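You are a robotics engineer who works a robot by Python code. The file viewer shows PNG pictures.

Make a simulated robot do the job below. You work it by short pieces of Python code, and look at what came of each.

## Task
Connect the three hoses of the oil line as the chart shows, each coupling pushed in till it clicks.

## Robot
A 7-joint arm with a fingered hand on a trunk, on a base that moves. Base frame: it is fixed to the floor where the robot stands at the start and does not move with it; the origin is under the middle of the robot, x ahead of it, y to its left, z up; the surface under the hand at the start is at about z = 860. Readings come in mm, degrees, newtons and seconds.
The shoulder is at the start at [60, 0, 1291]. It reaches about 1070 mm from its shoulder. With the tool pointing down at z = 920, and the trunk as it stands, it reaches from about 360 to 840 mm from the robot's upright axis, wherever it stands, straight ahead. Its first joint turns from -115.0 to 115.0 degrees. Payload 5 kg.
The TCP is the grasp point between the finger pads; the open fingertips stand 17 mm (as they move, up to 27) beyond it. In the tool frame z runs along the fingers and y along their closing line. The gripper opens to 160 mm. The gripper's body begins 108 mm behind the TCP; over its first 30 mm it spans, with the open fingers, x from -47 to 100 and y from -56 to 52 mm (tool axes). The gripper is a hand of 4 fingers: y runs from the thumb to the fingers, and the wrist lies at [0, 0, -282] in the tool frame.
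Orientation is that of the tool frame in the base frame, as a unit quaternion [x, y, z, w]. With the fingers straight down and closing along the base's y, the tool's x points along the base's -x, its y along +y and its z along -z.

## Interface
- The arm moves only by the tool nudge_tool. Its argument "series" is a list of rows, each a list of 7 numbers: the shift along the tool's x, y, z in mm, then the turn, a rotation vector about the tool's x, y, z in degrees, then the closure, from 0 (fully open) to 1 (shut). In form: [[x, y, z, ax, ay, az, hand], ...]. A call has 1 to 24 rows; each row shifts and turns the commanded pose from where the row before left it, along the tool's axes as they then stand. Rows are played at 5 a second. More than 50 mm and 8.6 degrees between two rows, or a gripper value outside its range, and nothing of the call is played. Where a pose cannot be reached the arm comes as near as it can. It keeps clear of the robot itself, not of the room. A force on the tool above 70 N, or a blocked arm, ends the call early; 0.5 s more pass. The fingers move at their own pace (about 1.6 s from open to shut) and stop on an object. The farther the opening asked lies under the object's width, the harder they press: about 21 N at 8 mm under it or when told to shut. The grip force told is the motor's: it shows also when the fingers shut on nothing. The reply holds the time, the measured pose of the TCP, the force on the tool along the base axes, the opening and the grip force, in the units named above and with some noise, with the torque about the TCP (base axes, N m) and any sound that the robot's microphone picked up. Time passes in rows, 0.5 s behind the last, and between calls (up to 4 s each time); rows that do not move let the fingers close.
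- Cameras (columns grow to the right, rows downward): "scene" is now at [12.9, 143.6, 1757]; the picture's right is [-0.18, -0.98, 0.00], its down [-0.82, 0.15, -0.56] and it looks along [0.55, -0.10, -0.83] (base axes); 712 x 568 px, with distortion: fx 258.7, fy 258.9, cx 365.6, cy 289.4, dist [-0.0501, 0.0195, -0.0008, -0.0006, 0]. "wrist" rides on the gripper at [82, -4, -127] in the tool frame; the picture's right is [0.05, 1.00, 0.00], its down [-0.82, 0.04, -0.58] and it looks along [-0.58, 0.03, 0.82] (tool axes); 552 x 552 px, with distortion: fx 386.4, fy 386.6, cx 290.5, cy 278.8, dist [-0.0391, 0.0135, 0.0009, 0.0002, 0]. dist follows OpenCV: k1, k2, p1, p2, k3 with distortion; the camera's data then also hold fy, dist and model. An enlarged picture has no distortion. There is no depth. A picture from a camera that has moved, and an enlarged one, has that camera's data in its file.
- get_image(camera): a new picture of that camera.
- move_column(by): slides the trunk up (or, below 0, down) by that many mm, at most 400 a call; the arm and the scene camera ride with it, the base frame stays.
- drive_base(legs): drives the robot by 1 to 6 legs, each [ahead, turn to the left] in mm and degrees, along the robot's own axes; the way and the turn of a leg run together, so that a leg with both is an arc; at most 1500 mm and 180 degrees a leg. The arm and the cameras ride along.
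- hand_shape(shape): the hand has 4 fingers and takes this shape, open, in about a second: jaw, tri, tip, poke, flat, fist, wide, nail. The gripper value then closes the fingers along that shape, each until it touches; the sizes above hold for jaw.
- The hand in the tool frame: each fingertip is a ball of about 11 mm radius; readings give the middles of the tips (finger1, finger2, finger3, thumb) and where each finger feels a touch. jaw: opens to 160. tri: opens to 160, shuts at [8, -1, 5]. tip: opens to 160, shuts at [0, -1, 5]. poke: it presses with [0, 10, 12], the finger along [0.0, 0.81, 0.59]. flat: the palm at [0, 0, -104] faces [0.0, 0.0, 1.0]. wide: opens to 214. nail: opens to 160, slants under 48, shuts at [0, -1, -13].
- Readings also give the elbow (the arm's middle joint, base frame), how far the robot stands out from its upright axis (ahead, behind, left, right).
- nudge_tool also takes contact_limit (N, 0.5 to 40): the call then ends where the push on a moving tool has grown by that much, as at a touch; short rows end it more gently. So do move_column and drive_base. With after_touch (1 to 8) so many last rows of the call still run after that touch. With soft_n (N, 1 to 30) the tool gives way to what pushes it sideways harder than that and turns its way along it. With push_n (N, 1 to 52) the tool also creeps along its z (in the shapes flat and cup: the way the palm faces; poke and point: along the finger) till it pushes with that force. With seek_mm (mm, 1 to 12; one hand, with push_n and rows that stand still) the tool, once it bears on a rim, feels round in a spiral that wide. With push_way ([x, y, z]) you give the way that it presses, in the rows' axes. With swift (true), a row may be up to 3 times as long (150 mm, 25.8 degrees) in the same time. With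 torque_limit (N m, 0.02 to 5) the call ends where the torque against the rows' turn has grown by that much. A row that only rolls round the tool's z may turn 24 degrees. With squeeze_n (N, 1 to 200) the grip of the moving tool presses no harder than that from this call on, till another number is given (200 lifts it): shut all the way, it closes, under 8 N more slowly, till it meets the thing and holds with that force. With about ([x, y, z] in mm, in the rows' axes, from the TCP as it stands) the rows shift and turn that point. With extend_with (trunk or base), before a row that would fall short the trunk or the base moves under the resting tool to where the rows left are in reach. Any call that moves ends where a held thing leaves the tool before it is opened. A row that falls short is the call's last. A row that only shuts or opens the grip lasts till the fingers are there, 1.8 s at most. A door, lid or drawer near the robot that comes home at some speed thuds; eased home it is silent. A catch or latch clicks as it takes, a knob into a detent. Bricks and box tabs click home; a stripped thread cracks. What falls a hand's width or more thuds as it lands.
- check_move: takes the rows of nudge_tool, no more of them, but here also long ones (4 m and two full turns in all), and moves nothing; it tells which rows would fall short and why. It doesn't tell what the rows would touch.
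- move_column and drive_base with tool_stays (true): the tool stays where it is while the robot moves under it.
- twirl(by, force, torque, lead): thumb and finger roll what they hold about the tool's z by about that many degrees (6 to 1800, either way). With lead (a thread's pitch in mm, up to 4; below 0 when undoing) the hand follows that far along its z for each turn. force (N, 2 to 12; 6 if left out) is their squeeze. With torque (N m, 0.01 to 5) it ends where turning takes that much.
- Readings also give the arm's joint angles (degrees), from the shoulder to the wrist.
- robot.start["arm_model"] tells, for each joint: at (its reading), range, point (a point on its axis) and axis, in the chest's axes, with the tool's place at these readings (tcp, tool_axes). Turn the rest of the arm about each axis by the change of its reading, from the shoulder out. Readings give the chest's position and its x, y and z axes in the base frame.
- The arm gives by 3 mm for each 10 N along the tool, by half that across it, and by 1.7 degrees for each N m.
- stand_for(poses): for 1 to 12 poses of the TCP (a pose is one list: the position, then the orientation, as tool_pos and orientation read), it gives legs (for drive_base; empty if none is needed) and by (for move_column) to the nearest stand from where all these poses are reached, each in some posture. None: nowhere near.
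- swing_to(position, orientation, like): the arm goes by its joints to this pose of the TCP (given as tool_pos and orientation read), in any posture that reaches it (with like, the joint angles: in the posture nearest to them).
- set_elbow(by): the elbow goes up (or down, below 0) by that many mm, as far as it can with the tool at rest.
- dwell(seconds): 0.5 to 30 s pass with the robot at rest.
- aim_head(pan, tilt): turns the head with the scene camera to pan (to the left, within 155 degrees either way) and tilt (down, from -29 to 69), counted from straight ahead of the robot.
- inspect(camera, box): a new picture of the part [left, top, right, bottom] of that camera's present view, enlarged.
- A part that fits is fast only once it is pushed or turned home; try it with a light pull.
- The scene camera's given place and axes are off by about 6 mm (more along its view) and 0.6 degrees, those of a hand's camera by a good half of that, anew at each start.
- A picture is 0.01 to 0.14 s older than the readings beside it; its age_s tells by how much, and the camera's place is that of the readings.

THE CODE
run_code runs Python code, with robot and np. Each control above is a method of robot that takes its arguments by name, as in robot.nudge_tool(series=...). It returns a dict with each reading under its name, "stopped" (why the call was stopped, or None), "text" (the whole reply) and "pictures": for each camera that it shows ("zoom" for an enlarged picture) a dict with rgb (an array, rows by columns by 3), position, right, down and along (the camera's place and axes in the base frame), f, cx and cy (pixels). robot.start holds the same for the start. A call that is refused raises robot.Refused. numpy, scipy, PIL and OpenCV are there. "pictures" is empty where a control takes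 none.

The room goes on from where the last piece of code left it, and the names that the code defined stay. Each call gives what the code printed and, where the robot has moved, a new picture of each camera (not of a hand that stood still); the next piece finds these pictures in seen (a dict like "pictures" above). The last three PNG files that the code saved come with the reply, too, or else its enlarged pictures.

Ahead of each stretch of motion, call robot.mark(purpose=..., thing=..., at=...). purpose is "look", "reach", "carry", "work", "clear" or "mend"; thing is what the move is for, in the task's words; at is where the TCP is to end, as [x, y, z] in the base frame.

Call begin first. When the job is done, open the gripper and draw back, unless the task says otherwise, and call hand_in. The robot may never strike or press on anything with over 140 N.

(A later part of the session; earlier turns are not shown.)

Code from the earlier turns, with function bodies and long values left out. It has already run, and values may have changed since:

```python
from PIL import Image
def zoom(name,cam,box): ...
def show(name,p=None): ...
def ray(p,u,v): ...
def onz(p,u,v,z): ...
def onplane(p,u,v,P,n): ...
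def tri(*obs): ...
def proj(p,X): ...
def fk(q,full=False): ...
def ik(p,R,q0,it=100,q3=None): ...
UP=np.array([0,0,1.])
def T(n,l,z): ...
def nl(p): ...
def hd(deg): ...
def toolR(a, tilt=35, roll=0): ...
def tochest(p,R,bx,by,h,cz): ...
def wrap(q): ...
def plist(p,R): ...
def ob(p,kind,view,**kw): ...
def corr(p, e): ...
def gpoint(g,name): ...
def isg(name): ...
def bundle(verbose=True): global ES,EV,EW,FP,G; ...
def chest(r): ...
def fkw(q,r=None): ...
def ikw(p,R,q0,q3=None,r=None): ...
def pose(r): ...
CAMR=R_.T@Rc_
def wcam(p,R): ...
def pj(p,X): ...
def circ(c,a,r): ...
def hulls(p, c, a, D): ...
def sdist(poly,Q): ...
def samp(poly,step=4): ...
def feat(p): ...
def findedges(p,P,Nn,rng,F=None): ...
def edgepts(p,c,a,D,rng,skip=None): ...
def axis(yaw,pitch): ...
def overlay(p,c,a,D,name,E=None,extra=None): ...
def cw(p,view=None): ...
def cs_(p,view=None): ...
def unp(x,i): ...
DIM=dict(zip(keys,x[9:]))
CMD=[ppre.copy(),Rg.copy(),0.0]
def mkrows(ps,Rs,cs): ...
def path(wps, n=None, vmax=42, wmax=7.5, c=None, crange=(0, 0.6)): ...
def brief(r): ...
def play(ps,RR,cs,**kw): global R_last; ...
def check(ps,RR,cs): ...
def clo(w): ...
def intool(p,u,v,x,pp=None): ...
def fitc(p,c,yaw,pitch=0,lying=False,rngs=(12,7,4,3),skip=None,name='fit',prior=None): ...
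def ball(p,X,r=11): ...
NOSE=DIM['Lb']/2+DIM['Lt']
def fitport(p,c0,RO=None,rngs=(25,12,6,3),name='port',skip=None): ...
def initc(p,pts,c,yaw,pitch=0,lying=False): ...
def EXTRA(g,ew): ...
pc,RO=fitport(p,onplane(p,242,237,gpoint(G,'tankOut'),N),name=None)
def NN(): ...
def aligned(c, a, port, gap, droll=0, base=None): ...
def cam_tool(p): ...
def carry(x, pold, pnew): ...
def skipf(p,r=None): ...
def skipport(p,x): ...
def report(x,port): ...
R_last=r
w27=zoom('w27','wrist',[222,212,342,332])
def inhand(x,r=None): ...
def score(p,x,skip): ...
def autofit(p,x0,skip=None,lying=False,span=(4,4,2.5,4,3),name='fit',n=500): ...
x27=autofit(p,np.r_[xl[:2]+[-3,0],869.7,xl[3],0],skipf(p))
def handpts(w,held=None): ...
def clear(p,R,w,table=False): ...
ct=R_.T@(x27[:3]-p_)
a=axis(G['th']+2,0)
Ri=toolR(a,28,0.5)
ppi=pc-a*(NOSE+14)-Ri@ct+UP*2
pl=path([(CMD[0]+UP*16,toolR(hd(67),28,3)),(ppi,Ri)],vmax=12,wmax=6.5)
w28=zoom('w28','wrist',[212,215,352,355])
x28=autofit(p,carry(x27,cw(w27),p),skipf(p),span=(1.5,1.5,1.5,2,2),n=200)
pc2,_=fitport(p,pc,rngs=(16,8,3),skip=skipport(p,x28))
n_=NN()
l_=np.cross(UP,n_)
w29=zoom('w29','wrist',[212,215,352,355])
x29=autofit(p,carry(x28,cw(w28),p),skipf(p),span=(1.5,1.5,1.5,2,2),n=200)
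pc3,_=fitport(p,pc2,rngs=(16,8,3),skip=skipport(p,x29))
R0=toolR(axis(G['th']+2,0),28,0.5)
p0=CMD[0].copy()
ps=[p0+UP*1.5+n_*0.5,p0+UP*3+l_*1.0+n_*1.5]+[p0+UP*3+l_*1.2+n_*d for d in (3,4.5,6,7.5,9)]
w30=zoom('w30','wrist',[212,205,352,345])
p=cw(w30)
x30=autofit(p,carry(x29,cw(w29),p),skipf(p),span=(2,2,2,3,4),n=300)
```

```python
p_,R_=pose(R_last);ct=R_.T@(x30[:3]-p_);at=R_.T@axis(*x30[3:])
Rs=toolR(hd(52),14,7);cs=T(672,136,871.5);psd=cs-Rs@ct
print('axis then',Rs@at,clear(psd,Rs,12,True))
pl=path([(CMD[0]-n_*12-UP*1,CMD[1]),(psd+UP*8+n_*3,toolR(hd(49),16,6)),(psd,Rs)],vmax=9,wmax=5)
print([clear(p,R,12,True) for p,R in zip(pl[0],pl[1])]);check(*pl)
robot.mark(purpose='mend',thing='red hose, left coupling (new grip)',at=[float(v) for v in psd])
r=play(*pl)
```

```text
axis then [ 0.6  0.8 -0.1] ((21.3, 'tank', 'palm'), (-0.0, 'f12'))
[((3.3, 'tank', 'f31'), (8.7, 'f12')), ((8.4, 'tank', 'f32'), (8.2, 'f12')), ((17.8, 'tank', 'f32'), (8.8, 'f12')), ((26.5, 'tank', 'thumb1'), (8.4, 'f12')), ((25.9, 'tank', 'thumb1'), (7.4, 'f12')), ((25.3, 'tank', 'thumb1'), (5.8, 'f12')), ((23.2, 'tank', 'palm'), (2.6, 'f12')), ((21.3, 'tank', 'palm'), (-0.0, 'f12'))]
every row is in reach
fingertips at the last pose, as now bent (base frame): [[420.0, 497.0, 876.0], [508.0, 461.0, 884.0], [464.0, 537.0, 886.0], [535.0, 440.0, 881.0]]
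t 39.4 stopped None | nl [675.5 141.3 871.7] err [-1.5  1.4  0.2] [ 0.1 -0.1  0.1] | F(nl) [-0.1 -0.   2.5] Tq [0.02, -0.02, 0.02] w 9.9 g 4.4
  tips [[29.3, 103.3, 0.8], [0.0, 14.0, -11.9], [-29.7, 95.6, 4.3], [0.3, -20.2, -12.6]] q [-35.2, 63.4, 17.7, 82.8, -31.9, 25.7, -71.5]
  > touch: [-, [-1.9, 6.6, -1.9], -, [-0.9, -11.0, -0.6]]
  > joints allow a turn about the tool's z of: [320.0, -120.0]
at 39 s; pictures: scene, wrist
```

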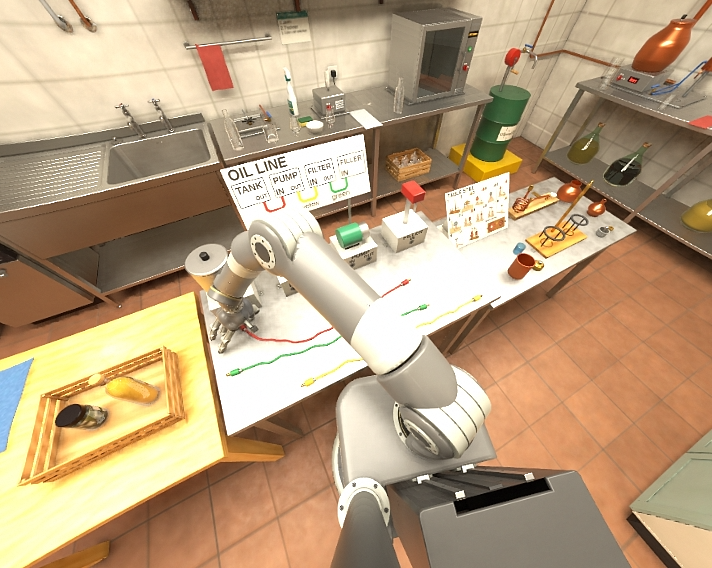

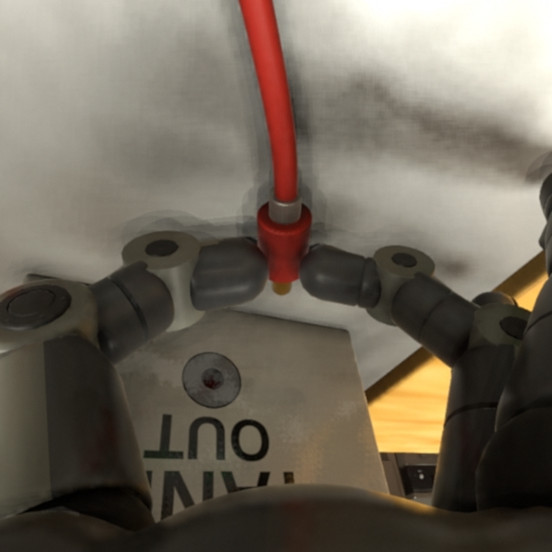

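```python
p_,R_=pose(R_last);cC=p_+R_@ct;cC[2]=869.8;aC=R_@at;aC[2]=0;aC/=np.linalg.norm(aC)
TILT=7
Rg=toolR(aC,TILT,0);BN=np.array([0,-2.2,-12.5]);pg=cC-aC*21.5+UP*3-Rg@BN
pl=list(path([(CMD[0]+UP*1.5,CMD[1]),(pg+UP*6,Rg)],vmax=9,wmax=4))
pl=[np.vstack([CMD[0],pl[0]]),np.concatenate([[CMD[1]],pl[1]]),np.full(len(pl[0])+1,clo(27))]
r=play(*pl,squeeze_n=200)
w31=zoom('w31','wrist',[212,215,352,355]);show('w31')
```

```text
t 41.9 stopped None | nl [653.2 133.  867.1] err [1.9 1.4 0.7] [ 0.3  0.1 -0.1] | F(nl) [ 0.9 -0.7 -0.1] Tq [-0.02, 0.02, -0.01] w 27.1 g 0.0
  tips [[29.5, 123.6, -14.9], [0.2, 23.8, -10.6], [-30.0, 125.1, -15.2], [0.2, -27.1, -13.6]] q [-40.8, 63.6, 14.1, 80.0, -34.8, 37.5, -72.7]
  > joints allow a turn about the tool's z of: [310.0, -110.0]
at 42 s; pictures: scene, wrist, w31.png
```

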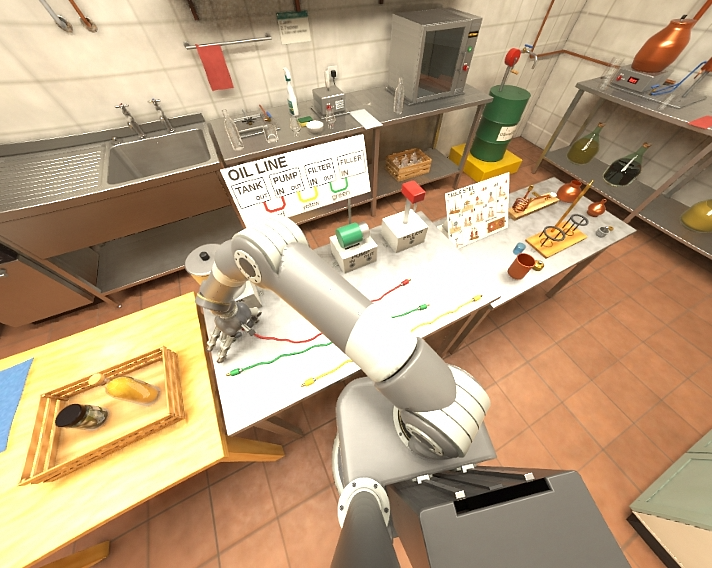

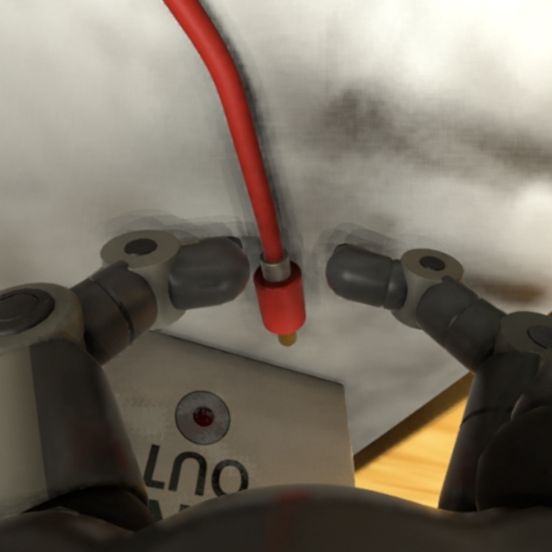

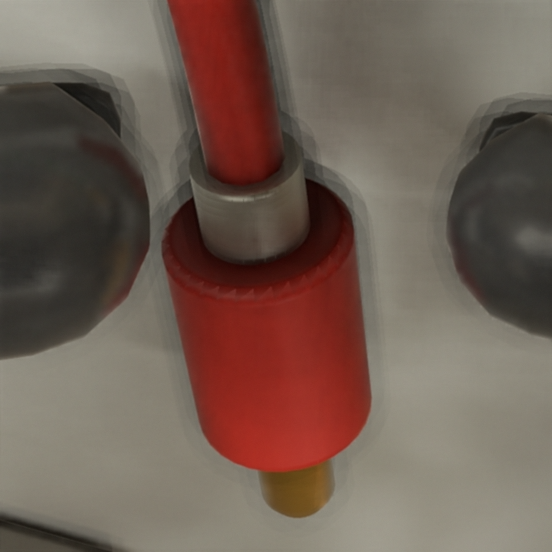

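```python
p=cw(w31);c0=onz(p,268,325,869.8);t0=onz(p,297,490,869.8)
x31=autofit(p,np.r_[c0,np.degrees(np.arctan2(*(t0-c0)[1::-1])),0],lying=True,span=(1.5,1.5,1,3,0),n=200);inhand(x31)
print('cam-tool',pose(R_last)[1].T@(w31['position']-pose(R_last)[0]))
def camtool(p):
    # tool pose as implied by a (nominal) wrist picture's camera data
    Rc=np.column_stack([p['right'],p['down'],p['along']]);Rt=Rc@CAMR.T;U,_,Vt=np.linalg.svd(Rt);Rt=U@Vt
    return p['position']-Rt@[81.5,-5,-128.4],Rt
print(nl(camtool(w31)[0]),nl(CMD[0]))
print('axial length check',DIM)
```

```text
fit [516.5 451.5 870. ] nl [671.9 138.7 870. ] yaw/pitch [61.  -0.1] med 0.27 {'body': 209, 'tip': 40, 'fer': 102}
in tool [-19.6  -2.1  -0.5] axis [-0.981, 0.146, 0.125] | sleeve middle ahead of tips 20.9 below tips 9.0
cam-tool [  82.6   -4.9 -127.6]
[652.3 132.8 866.3] [651.3 131.6 866.4]
axial length check {'Rb': np.float64(9.680877761927512), 'Lb': np.float64(27.85931648770845), 'rt': np.float64(4.218598240261021), 'Lt': np.float64(15.583599148502147), 'rf': np.float64(5.581863243868807), 'Lf': np.float64(8.532074762593933), 'c': np.float64(1.9398061195905456), 'rt2': np.float64(2.995306737670998), 'b': np.float64(1.1553375838219349)}
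at 42 s; pictures: fit.png
```

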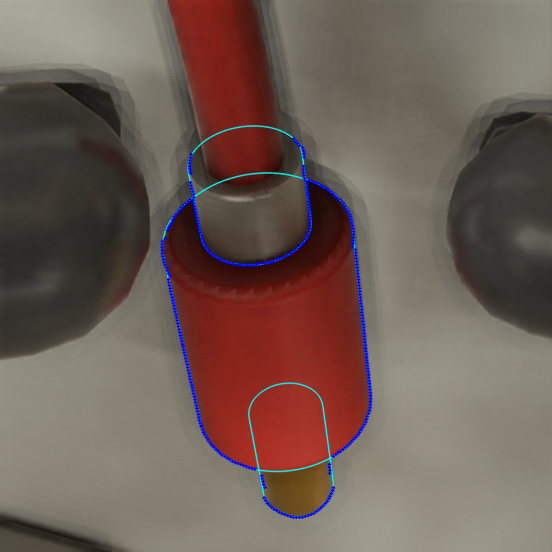

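```python
bias=0.5*(camtool(w31)[0]+pose(R_last)[0])-CMD[0]
cC=x31[:3].copy();aC=hd(x31[3]);Rg=toolR(aC,TILT,0);BN=np.array([0,-1.3,-12.3])
pg=cC-aC*21+UP*2.5-Rg@BN-bias
Rm=toolR(hd((x31[3]+52.5)/2),TILT,0)
ps=[pg+UP*5,pg+UP*3,pg+UP*1.5,pg,pg-UP*1.2,pg-UP*2.4,pg-UP*3.6]
r=play(np.array(ps),np.array([Rm]+[Rg]*6),[clo(24)]*7,contact_limit=3)
p_,R_=pose(r);tips=np.array(r['fingertips']);print('tip heights',((tips@R_.T+p_)[:,2]-860.3).round(1))
w32=zoom('w32','wrist',[212,235,352,375]);p=cw(w32)
x32=autofit(p,x31,skipf(p),lying=True,span=(1.5,1.5,1,2,0),n=150);inhand(x32)
```

```text
t 43.9 stopped stopped in row 7: the force on the tool changed by as much as was asked; the commanded pose now lies on the row's line, as far along as the tool got | nl [653.9 130.  858.3] err [0.8 1.7 1.9] [-0.1  0.  -0.4] | F(nl) [-0.7 -0.2  1.1] Tq [-0.01, -0.01, -0.01] w 24.4 g 0.0
  tips [[30.1, 125.6, -14.9], [0.4, 22.5, -11.4], [-30.5, 123.5, -13.9], [-0.8, -24.4, -14.7]] q [-38.8, 64.8, 16.3, 79.4, -37.0, 37.7, -80.4]
  > touch: [-, [5.5, 15.4, -1.3], -, -]
  > joints allow a turn about the tool's z of: [320.0, -100.0]
  > stopped in row 7: the force on the tool changed by as much as was asked; the commanded pose now lies on the row's line, as far along as the tool got
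tip heights [ 9.1  9.3 15.4 12.7]
fit [517.  450.8 869.6] nl [672.  137.8 869.6] yaw/pitch [61. -0.] med 0.18 {'body': 189, 'tip': 37, 'fer': 97}
in tool [-20.8  -2.7  -8.9] axis [-0.993, 0.007, 0.121] | sleeve middle ahead of tips 20.9 below tips 1.7
at 44 s; pictures: scene, wrist, fit.png
```

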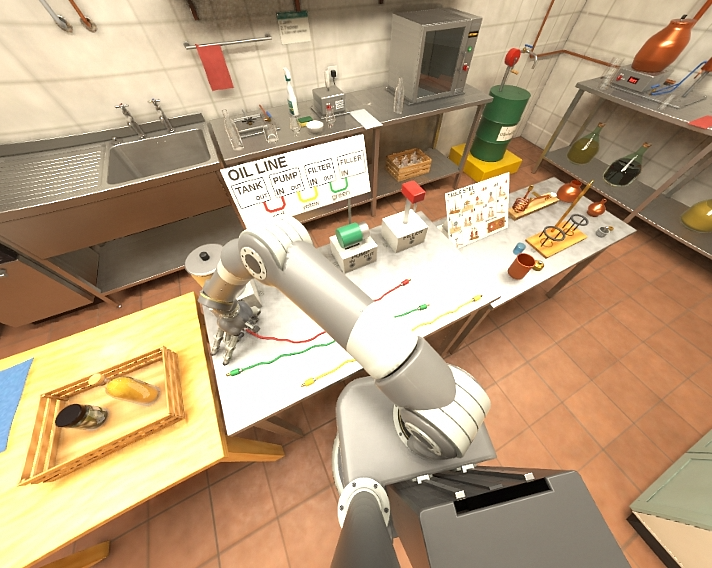

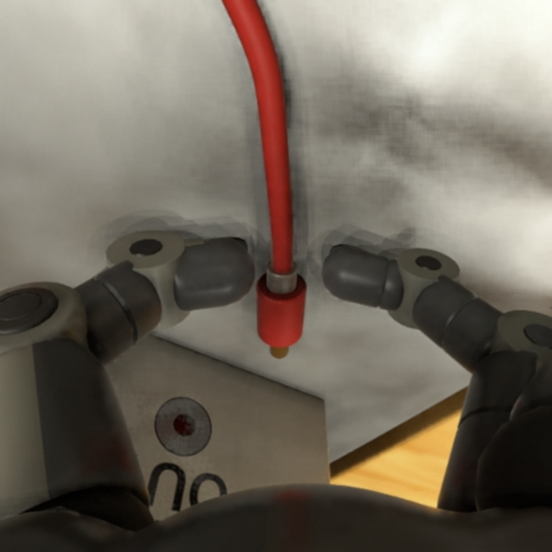

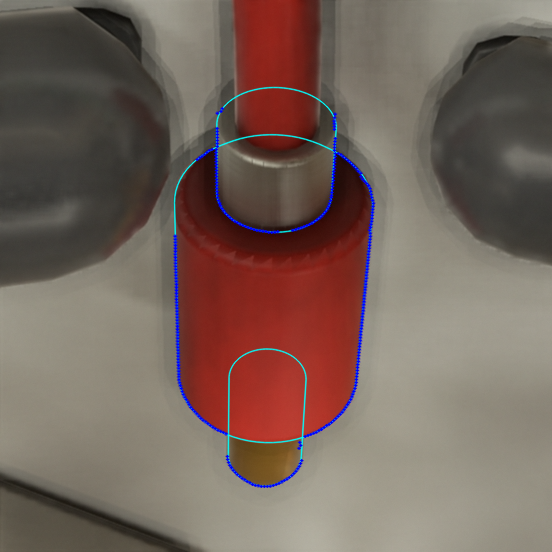

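```python
CMD[1]=Rg.copy()
def grip_rows(dy=0,n=4):
    p0=CMD[0]+CMD[1][:,1]*dy
    return [p0+UP*0.06*i for i in range(n)]
ct=np.array([-21.5,-1.3,-8.9])
Ri=toolR(n_,TILT,0);ppi=pc-n_*(NOSE+16)-Ri@ct+UP*1
g=grip_rows(-1.0)
save=[CMD[0].copy(),CMD[1].copy(),CMD[2]];CMD[0]=g[-1]
pl=path([(g[-1]+UP*14,toolR(hd(59),TILT,0)),(ppi,Ri)],vmax=10,wmax=6.5,c=1.0);CMD[:]=save
pl=[np.vstack([g,pl[0]]),np.concatenate([[Rg]*len(g),pl[1]]),np.ones(len(g)+len(pl[0]))]
print([clear(p,R,11) for p,R in zip(pl[0],pl[1])][3:])
robot.mark(purpose='carry',thing='red hose coupling to TANK OUT',at=[float(v) for v in ppi])
r=play(*pl,squeeze_n=200)
w33=zoom('w33','wrist',[202,240,362,400]);show('w33')
```

```text
[(26.5, 'tank', 'palm'), (27.3, 'tank', 'palm'), (28.8, 'tank', 'palm'), (32.5, 'tank', 'palm'), (35.8, 'tank', 'palm'), (38.5, 'tank', 'palm'), (34.3, 'tank', 'f32'), (28.4, 'tank', 'f32')]
t 46.5 stopped None | nl [661.3 129.8 889.4] err [-1.8  0.6  1.3] [ 0.   0.1 -0. ] | F(nl) [-0.  -1.  -0.2] Tq [0.03, 0.01, -0.01] w 0.2 g 9.3
  tips [[29.6, 96.8, 3.7], [0.1, 8.9, -10.4], [-30.6, 97.1, 4.2], [0.4, -15.6, -13.2]] q [-45.1, 61.7, 8.6, 78.0, -29.9, 42.0, -54.2]
  > joints allow a turn about the tool's z of: [290.0, -130.0]
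at 46 s; pictures: scene, wrist, w33.png
```

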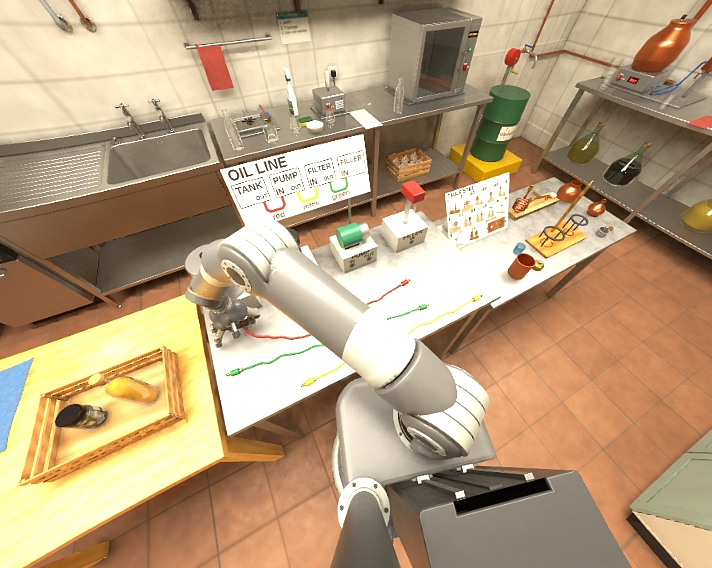

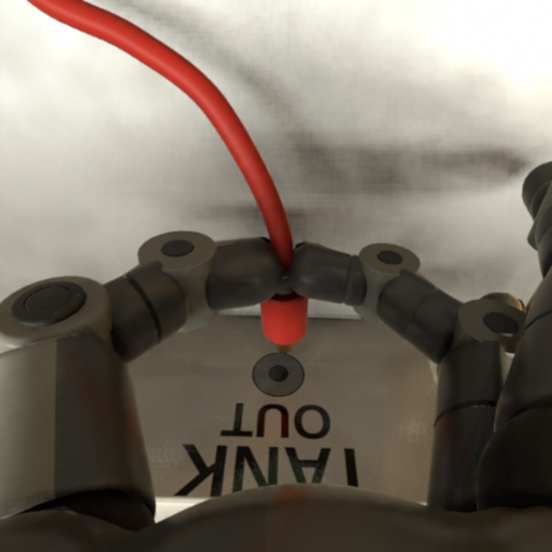

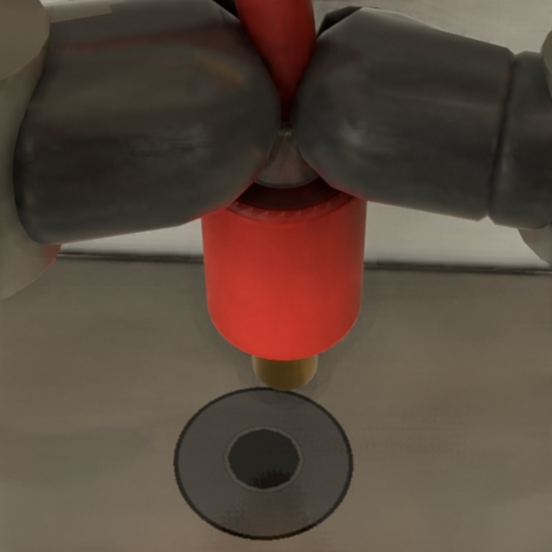

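```python
p=cw(w33)
pts={'body':[(203,225),(207,290),(225,338),(283,360),(340,340),(361,300),(366,210)],'tip':[(252,365),(284,390),(316,368),(265,384),(305,383)],'fer':[(286,188),(262,182),(312,182)]}
p_,R_=pose(R_last)
xi=initc(p,pts,p_+R_@ct,29.4)
def skipg(p,m=1.0):
    # skip outline points that the dark grey fingers cover
    f=skipf(p);return f
x33=fitc(p,xi[:3],xi[3],xi[4],rngs=(5,3,3),skip=skipf(p));inhand(x33)
pc4,_=fitport(p,onplane(p,264,460,pc,n_),rngs=(12,6,3),skip=skipport(p,x33));report(x33,pc4)
w34=zoom('w34','wrist',[240,220,332,312]);Image.fromarray((w34['rgb']*1.8).clip(0,255).astype(np.uint8)).save('w34.png')
```

```text
fit [529.6 447.6 898. ] nl [681.4 128.7 898. ] yaw/pitch [31.7 -4. ] med 0.28 {'body': 96, 'tip': 29, 'fer': 12}
in tool [-21.   -1.   -6.1] axis [-0.981, 0.04, 0.189] | sleeve middle ahead of tips 22.0 below tips 1.6
port [571.5 469.9 897.9] nl [728.8 127.6 897.9] shift [-0.  -0.1 -0.1] R 12.81 med 0.02 121
nose rel port (ahead,left,up) [-18.04, 2.22, -2.04] yaw err 2.3 pitch -3.99
at 46 s; pictures: fit.png, port.png, w34.png
```

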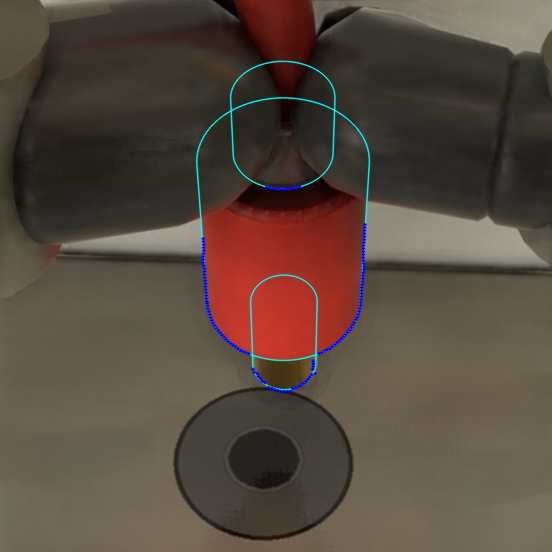

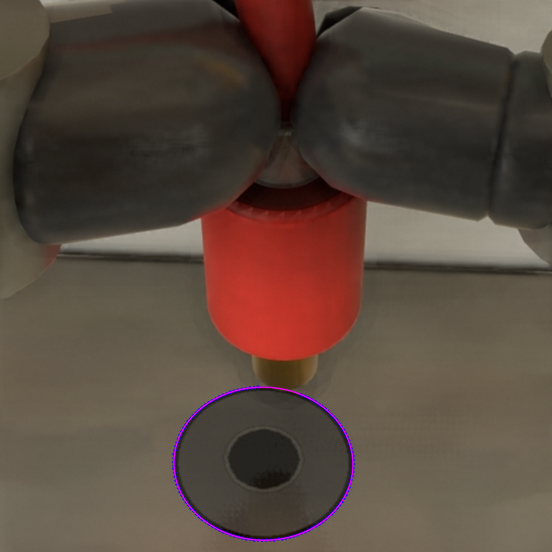

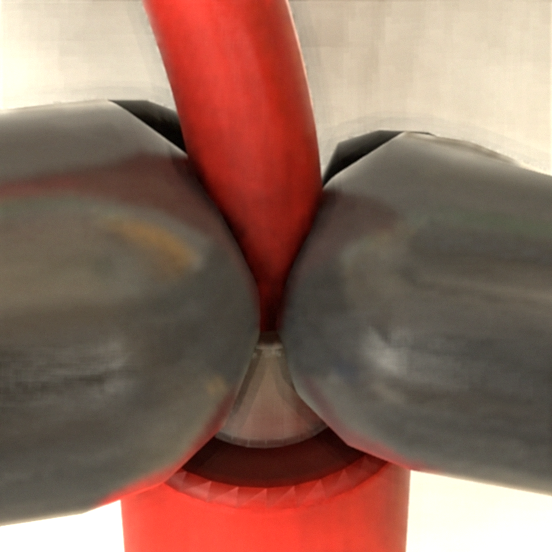

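```python
pa,Ra=aligned(x33[:3],axis(*x33[3:]),pc4,5,0)
print(clear(pa+n_*21,Ra,2,True))
robot.mark(purpose='work',thing='red hose coupling into TANK OUT',at=[float(v) for v in pa+n_*21])
r=play(*path([(pa,Ra)],n=3))
def look(name,xprev,wprev,port,box=[202,240,362,400],span=(1.5,1.5,1.5,2,2),fp=True):
    w=zoom(name,'wrist',box);p=cw(w)
    x=autofit(p,carry(xprev,cw(wprev),p),skipf(p),span=span,n=200);inhand(x)
    pcn=port
    if fp: pcn,_=fitport(p,port,rngs=(16,8,3),skip=skipport(p,x))
    report(x,pcn);show(name);return w,x,pcn
w35,x35,pc5=look('w35',x33,w33,pc4)
```

```text
((-5.6, 'tank', 'f31'), (5.3, 'f12'))
t 47.6 stopped None | nl [676.  128.9 887.7] err [-0.8  0.1  0.8] [-0.  -0.   0.1] | F(nl) [-0.2  0.2 -0.8] Tq [0.01, 0.01, 0.03] w 0.2 g 9.6
  tips [[30.5, 93.6, 5.2], [0.1, 8.9, -10.4], [-29.3, 94.0, 5.3], [0.4, -15.6, -13.2]] q [-47.6, 61.6, 5.2, 78.7, -30.3, 37.4, -48.0]
  > joints allow a turn about the tool's z of: [280.0, -140.0]
fit [543.  453.2 898. ] nl [695.8 127.1 898. ] yaw/pitch [29.8  0.6] med 0.22 {'body': 99, 'tip': 35, 'fer': 13}
in tool [-21.4  -1.1  -6.3] axis [-0.983, 0.045, 0.18] | sleeve middle ahead of tips 22.4 below tips 1.5
port [571.6 469.8 899.4] nl [728.8 127.4 899.4] shift [-0.  -0.2  1.5] R 12.74 med 0.01 102
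nose rel port (ahead,left,up) [-3.53, -0.2, -1.16] yaw err 0.45 pitch 0.64
at 48 s; pictures: scene, wrist, fit.png, port.png, w35.png
```

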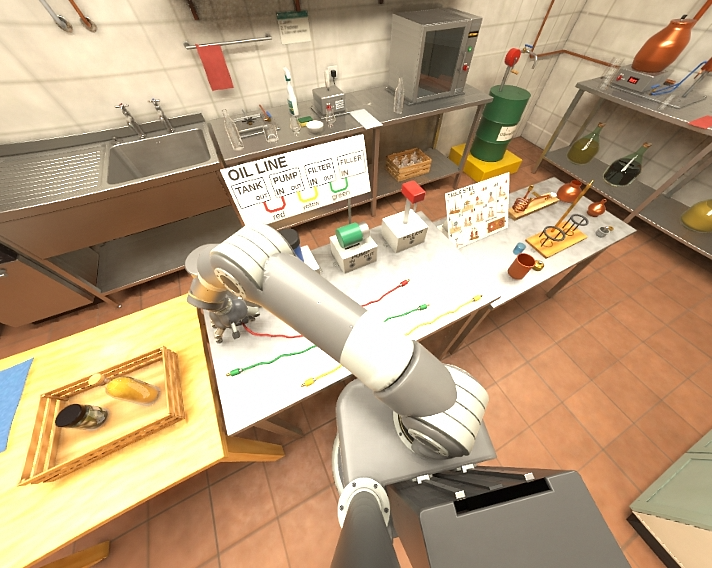

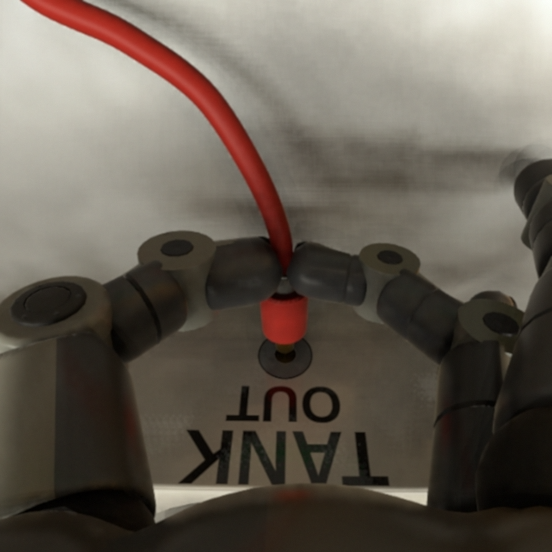

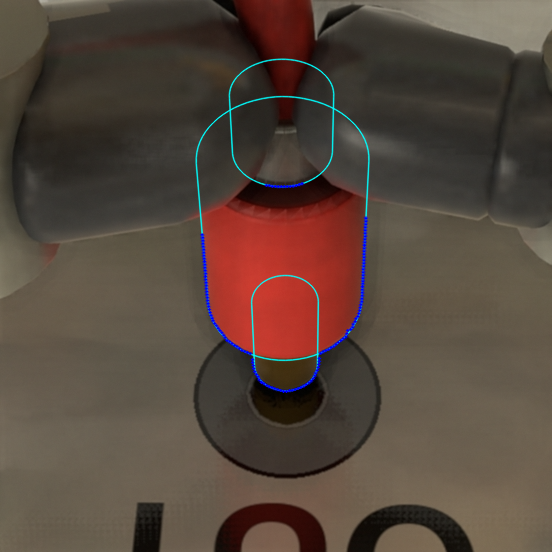

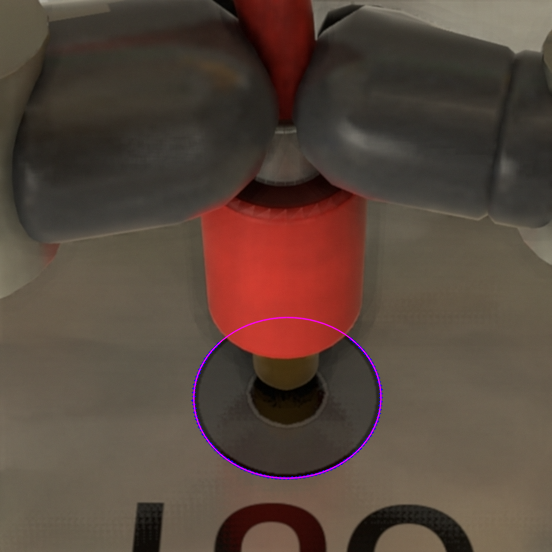

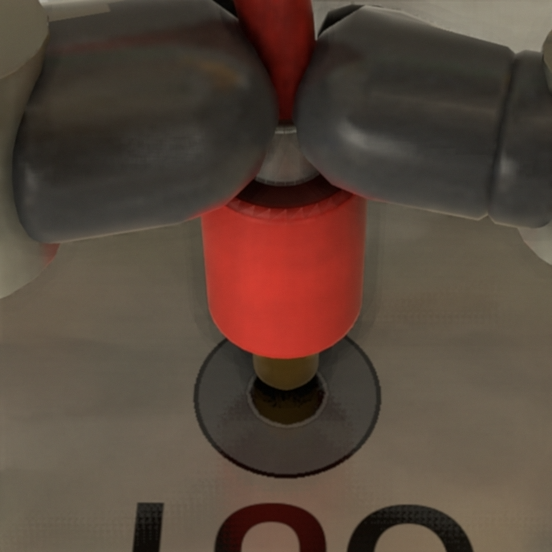

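```python
p0=CMD[0]+UP*1.1+l_*0.2
ps=[p0+n_*d for d in (1,3,5,7,9,11,12.5)]
r=play(np.array(ps),np.array([CMD[1]]*len(ps)),[1.0]*len(ps),contact_limit=12)
w36,x36,_=look('w36',x35,w35,pc5,fp=False)
```

```text
t 49.3 stopped stopped in row 6: the force on the tool changed by as much as was asked; the commanded pose now lies on the row's line, as far along as the tool got | nl [677.5 128.5 888.9] err [-11.7  -0.5   0.9] [-0.4  0.  -0. ] | F(nl) [-3.8 -0.7  0.3] Tq [0.03, -0.03, 0.01] w 0.2 g 21.4
  tips [[30.5, 93.6, 5.2], [0.4, 8.9, -12.0], [-29.3, 94.0, 5.3], [0.4, -14.7, -13.1]] q [-47.5, 61.9, 5.4, 77.9, -30.4, 38.5, -48.5]
  > touch: [-, [-8.9, 6.5, -10.3], -, [-10.6, -9.7, -11.3]]
  > joints allow a turn about the tool's z of: [280.0, -140.0]
  > stopped in row 6: the force on the tool changed by as much as was asked; the commanded pose now lies on the row's line, as far along as the tool got
fit [542.5 455.1 899.9] nl [696.2 129.  899.9] yaw/pitch [30.3 -0.9] med 0.2 {'body': 97, 'tip': 33, 'fer': 9}
in tool [-20.4   1.2  -7.3] axis [-0.978, 0.057, 0.202] | sleeve middle ahead of tips 21.6 below tips 0.9
nose rel port (ahead,left,up) [-3.1, 1.97, 0.02] yaw err 0.97 pitch -0.87
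at 49 s; pictures: scene, wrist, fit.png, w36.png
```

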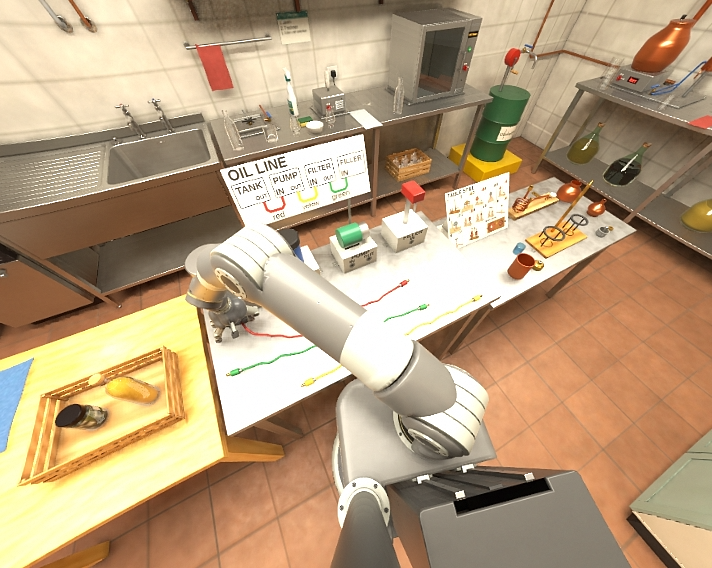

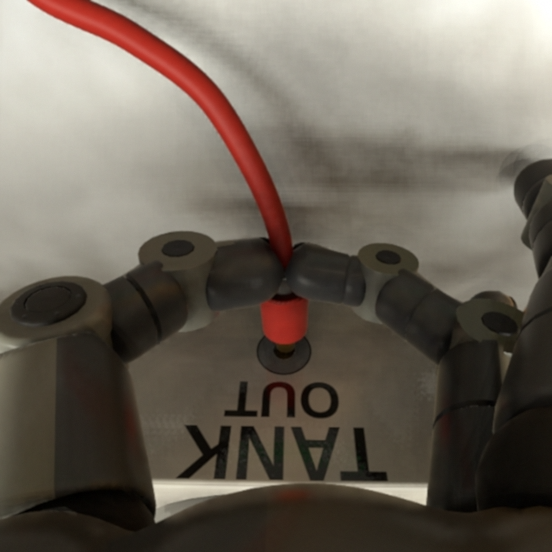

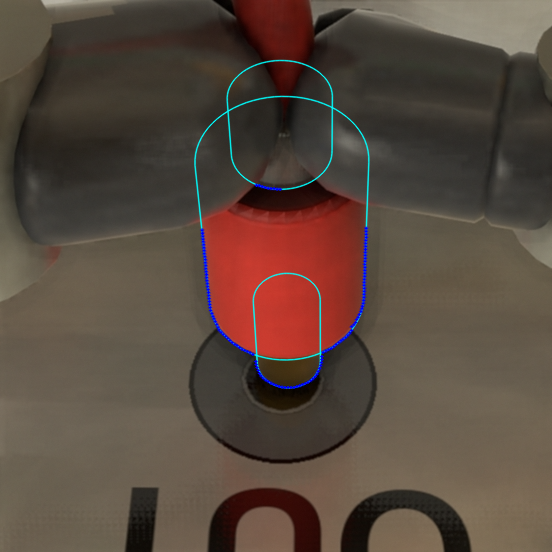

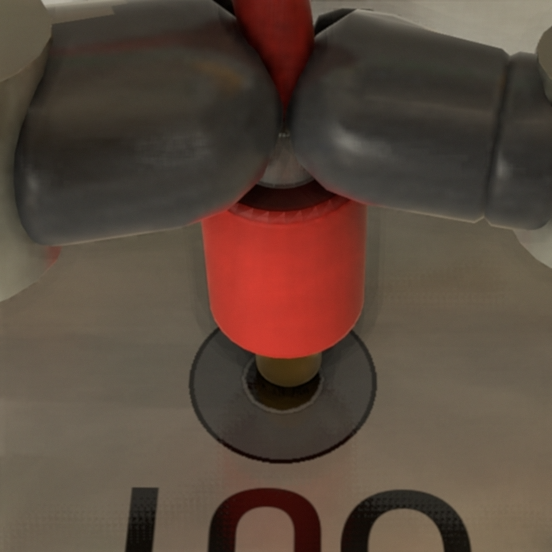

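```python
w37=zoom('w37','wrist',[238,300,330,392]);p=cw(w37)
x37=fitc(p,x36[:3],x36[3],x36[4],rngs=(6,3,3),skip=skipf(p),name=None,prior=lambda x:(x[3:]-x36[3:])*5)
pc6,_=fitport(p,onplane(p,*proj(p,onplane(cw(w36),283,382,pc,n_)),pc,n_),rngs=(12,6,3),skip=skipport(p,x37),name=None)
report(x37,pc6)
nose=x37[:3]+axis(*x37[3:])*NOSE;q=onplane(p,*pj(p,nose)[0],pc,n_);print('if touching: left, up',(q-pc6)@l_,(q-pc6)[2])
im=(p['rgb']*1.9).clip(0,255).astype(np.uint8);Image.fromarray(im).save('raw.png')
pp=dict(p);pp['rgb']=im
overlay(pp,x37[:3],axis(*x37[3:]),DIM,'ov',extra=[pj(p,circ(pc6,n_,5.0)),pj(p,circ(nose,axis(*x37[3:]),3.0))]);
```

```text
fit [542.1 454.9 900.1] nl [695.8 129.  900.1] yaw/pitch [30.3 -0.8] med 0.19 {'body': 170, 'tip': 59, 'fer': 0}
port [571.  470.8 899.2] nl [728.8 128.6 899.2] shift [-0.  -0.1 -0.4] R 12.79 med 0.25 172
nose rel port (ahead,left,up) [-3.53, 0.85, 0.47] yaw err 0.94 pitch -0.8
if touching: left, up 0.8018500298732625 -1.9095839057267767
at 49 s; pictures: raw.png, ov.png
```

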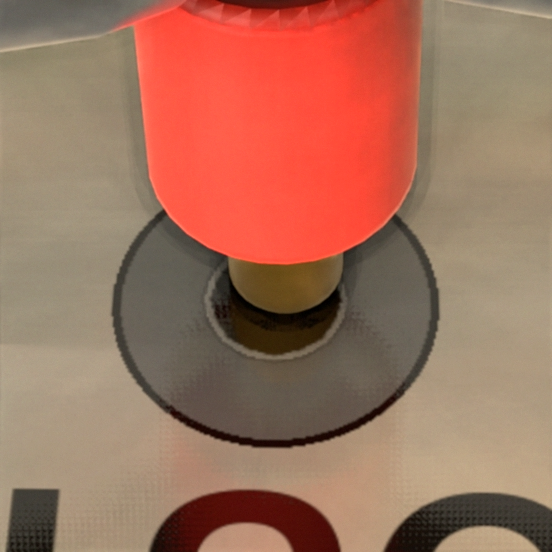

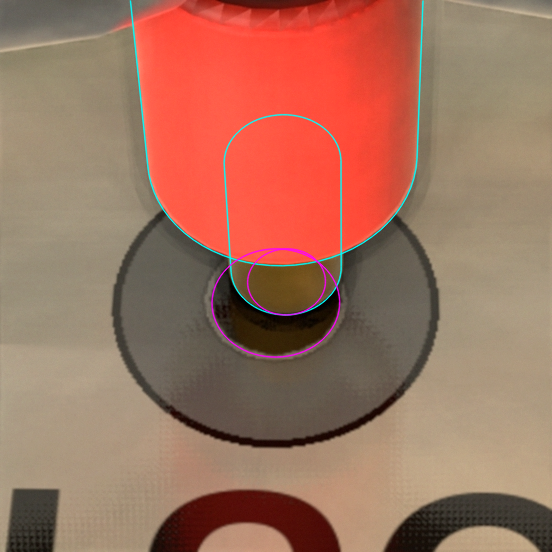

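```python
DN=3.5
def trueport(p,port):
    # port point on the camera ray, on the plane where the nose really touches
    d=port-p['position'];return port-d*(DN/(d@NN()))
def look(name,xprev,wprev,port,box=[202,240,362,400],span=(1.5,1.5,1.5,2,2),fp=True):
    w=zoom(name,'wrist',box);p=cw(w)
    x=autofit(p,carry(xprev,cw(wprev),p),skipf(p),span=span,n=200);inhand(x)
    pcn=port
    if fp: pcn,_=fitport(p,port,RO=12.76,rngs=(16,8,3),skip=skipport(p,x))
    tp=trueport(p,pcn);report(x,tp);show(name);return w,x,pcn,tp
report(x37,trueport(cw(w37),pc6))
CMD[1]=Ra.copy();p0=CMD[0].copy()
r=play(np.array([p0-n_*2.5,p0-n_*3.5+UP*1.2-l_*0.6]),np.array([Ra]*2),[1.0]*2)
w38,x38,pc7,tp=look('w38',x36,w36,pc6)
```

```text
nose rel port (ahead,left,up) [-0.03, 0.78, -1.84] yaw err 0.94 pitch -0.8
t 50.1 stopped None | nl [674.8 127.3 890.1] err [ 0.8 -0.6  0. ] [-0.3  0.1 -0. ] | F(nl) [ 0.4 -0.1  0.3] Tq [-0.02, 0.01, 0.02] w 0.2 g 9.4
  tips [[29.9, 92.9, 5.2], [0.1, 8.7, -11.5], [-29.4, 93.2, 5.1], [0.0, -15.2, -13.3]] q [-47.5, 61.3, 5.4, 78.8, -30.3, 38.2, -48.3]
  > joints allow a turn about the tool's z of: [280.0, -140.0]
fit [544.  451.6 900.4] nl [695.9 125.2 900.4] yaw/pitch [29.6  0.3] med 0.22 {'body': 101, 'tip': 35, 'fer': 14}
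in tool [-22.7  -1.3  -6.1] axis [-0.982, 0.045, 0.183] | sleeve middle ahead of tips 23.6 below tips 2.0
port [572.9 469.2 898.5] nl [729.7 126.3 898.5] shift [ 0.9 -2.3 -0.7] R 12.76 med 0.03 95
nose rel port (ahead,left,up) [-0.79, -1.09, -0.36] yaw err 0.26 pitch 0.28
at 50 s; pictures: scene, wrist, fit.png, port.png, w38.png
```

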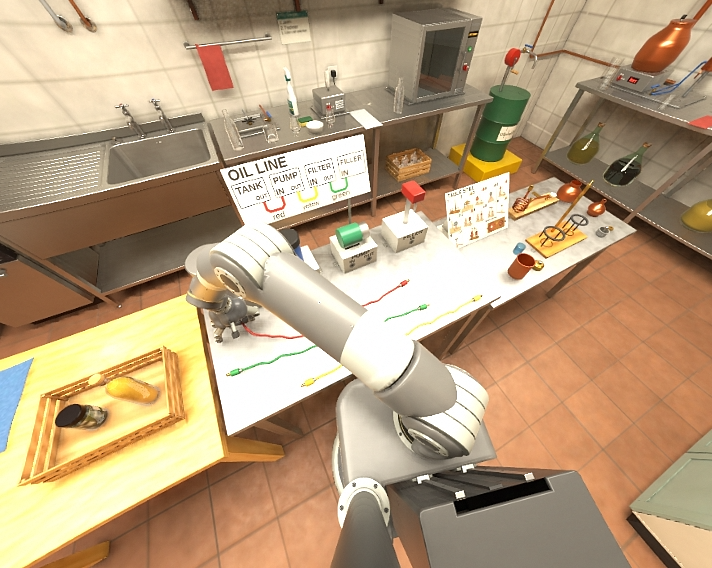

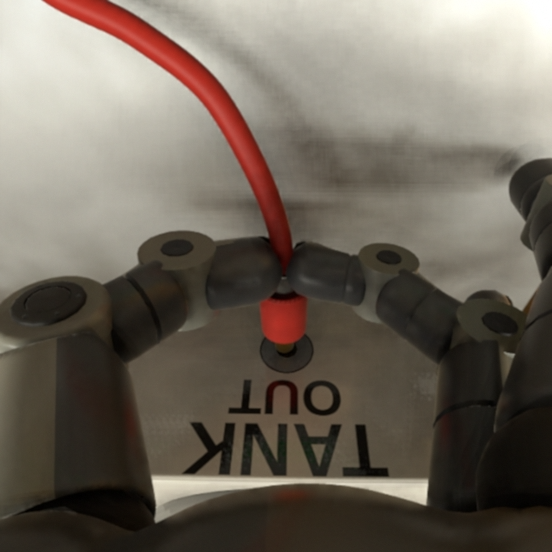

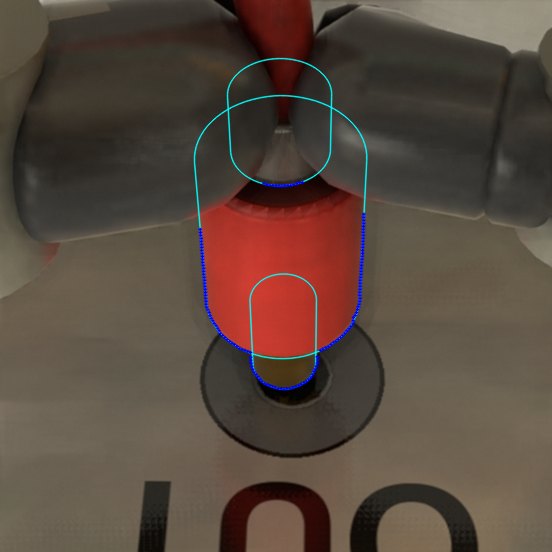

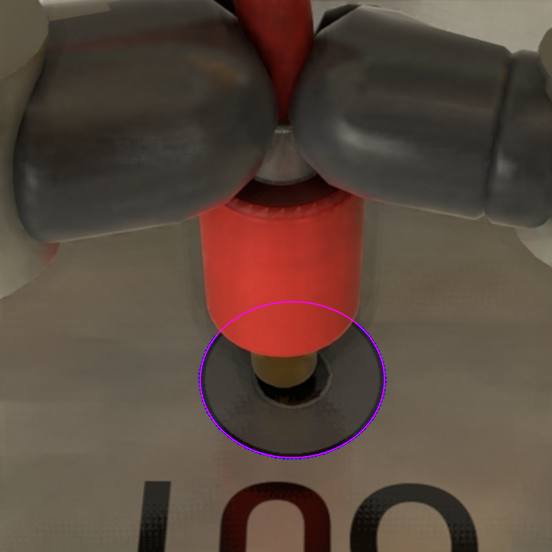

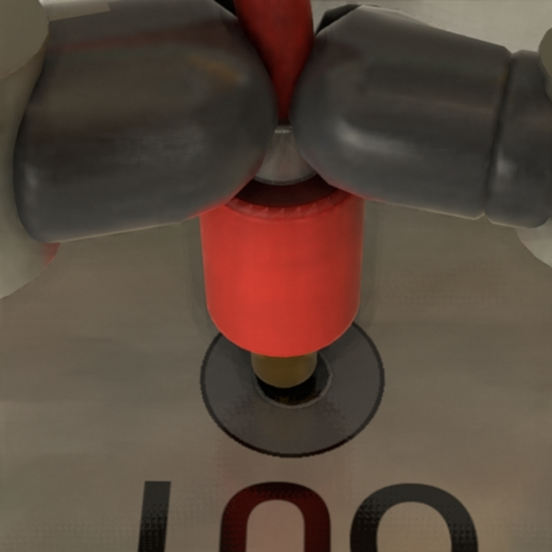

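```python
p0=CMD[0]+UP*0.35+l_*1.1
ps=[p0+n_*d for d in (-0.3,0.5,2,4,6,8,10,12)]
r=play(np.array(ps),np.array([CMD[1]]*len(ps)),[1.0]*len(ps),contact_limit=12)
w39,x39,pc8,tp=look('w39',x38,w38,pc7)
```

```text
t 52.2 stopped None | nl [685.2 128.  891.4] err [-0.8 -1.1  0.9] [ 0.1  0.1 -0.1] | F(nl) [-2.9  0.   0.6] Tq [0.01, -0.04, -0.03] w 0.2 g 20.6
  tips [[29.9, 94.9, 4.2], [0.1, 8.7, -11.5], [-30.4, 94.0, 5.1], [-0.3, -14.3, -13.3]] q [-46.8, 62.3, 5.8, 76.6, -30.3, 39.1, -49.5]
  > touch: [-, [-9.4, 7.7, -9.8], -, [-10.1, -10.6, -10.7]]
  > joints allow a turn about the tool's z of: [280.0, -140.0]
fit [549.1 457.3 902.1] nl [703.1 127.6 902.1] yaw/pitch [29.4 -5.9] med 0.48 {'body': 87, 'tip': 3, 'fer': 9}
in tool [-19.5   0.5  -7.1] axis [-0.956, 0.042, 0.289] | sleeve middle ahead of tips 20.3 below tips -0.6
port [571.5 469.6 898.3] nl [728.6 127.3 898.3] shift [-1.1  1.  -0.3] R 12.76 med 0.02 90
nose rel port (ahead,left,up) [7.33, 0.24, -1.71] yaw err 0.06 pitch -5.91
at 52 s; pictures: scene, wrist, fit.png, port.png, w39.png
```

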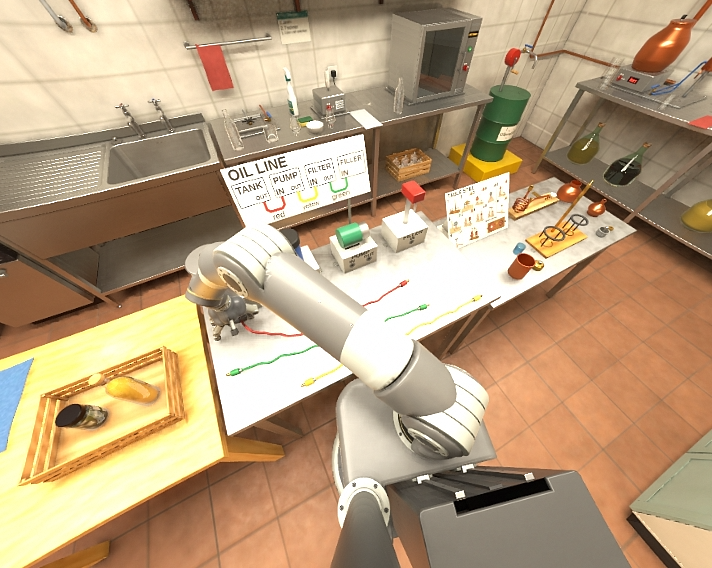

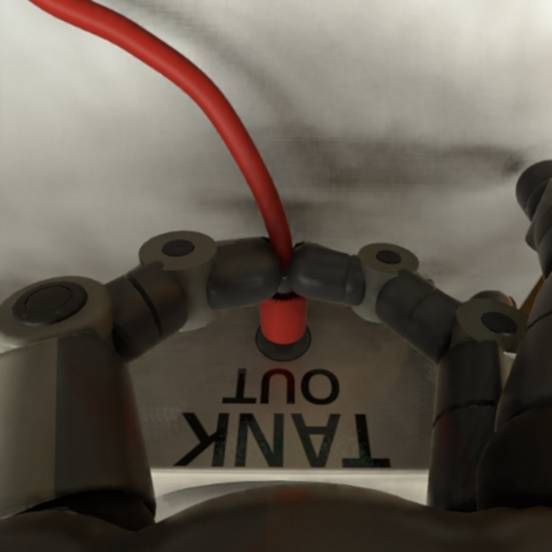

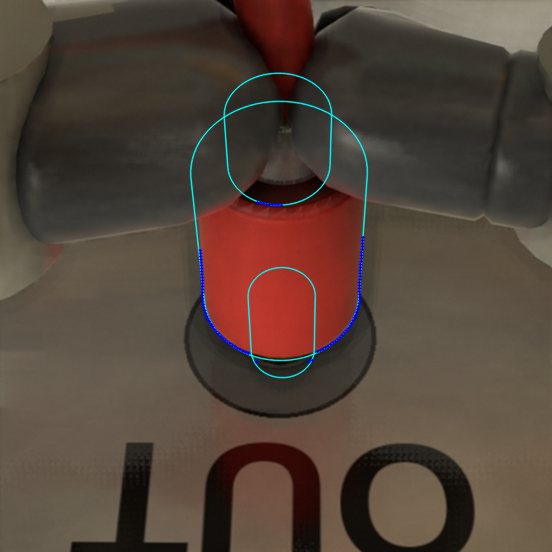

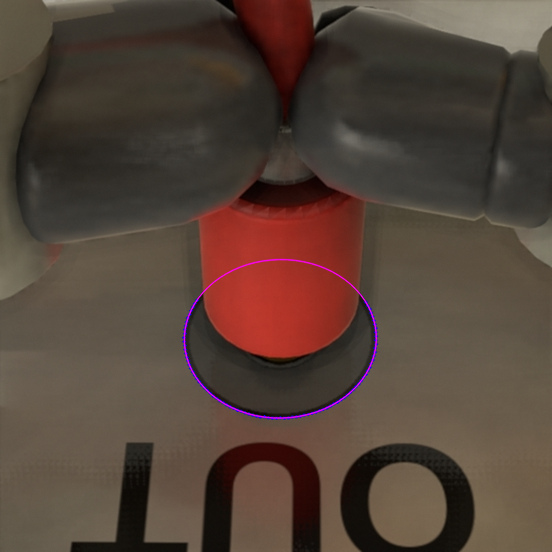

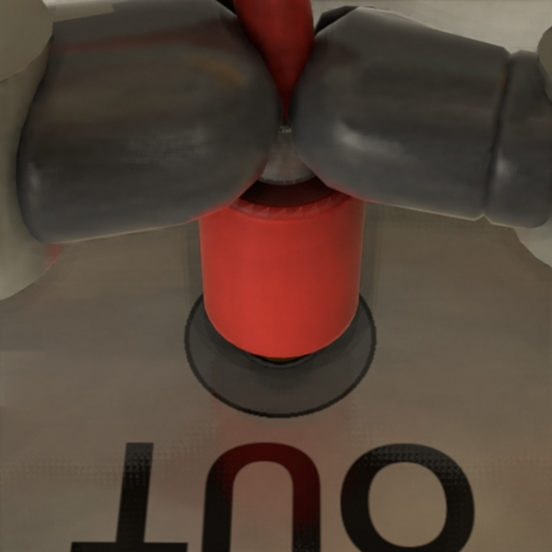

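```python
p0=CMD[0].copy()
ps=[p0+n_*d for d in (2,4,5.5,7,8.5,10,11)]
r=play(np.array(ps),np.array([CMD[1]]*len(ps)),[1.0]*len(ps),contact_limit=22)
zoom('w40','wrist',[202,240,362,400]);show('w40')
```

```text
t 54.1 stopped None | nl [693.1 130.3 888.9] err [-3.9  1.3 -1.6] [0.  0.2 0. ] | F(nl) [-11.3  -1.4   0.5] Tq [0.12, -0.16, 0.12] w 0.2 g 21.3
  tips [[29.9, 94.9, 4.2], [0.0, 8.0, -11.8], [-30.4, 94.0, 5.1], [-0.3, -14.3, -13.3]] q [-46.3, 63.4, 6.1, 74.6, -30.5, 40.3, -50.8]
  > touch: [-, [-9.1, 6.7, -10.3], [-39.9, 79.2, -30.6], [-8.1, -8.1, -6.9]]
  > joints allow a turn about the tool's z of: [280.0, -130.0]
  > heard: snap
at 54 s; pictures: scene, wrist, w40.png
```

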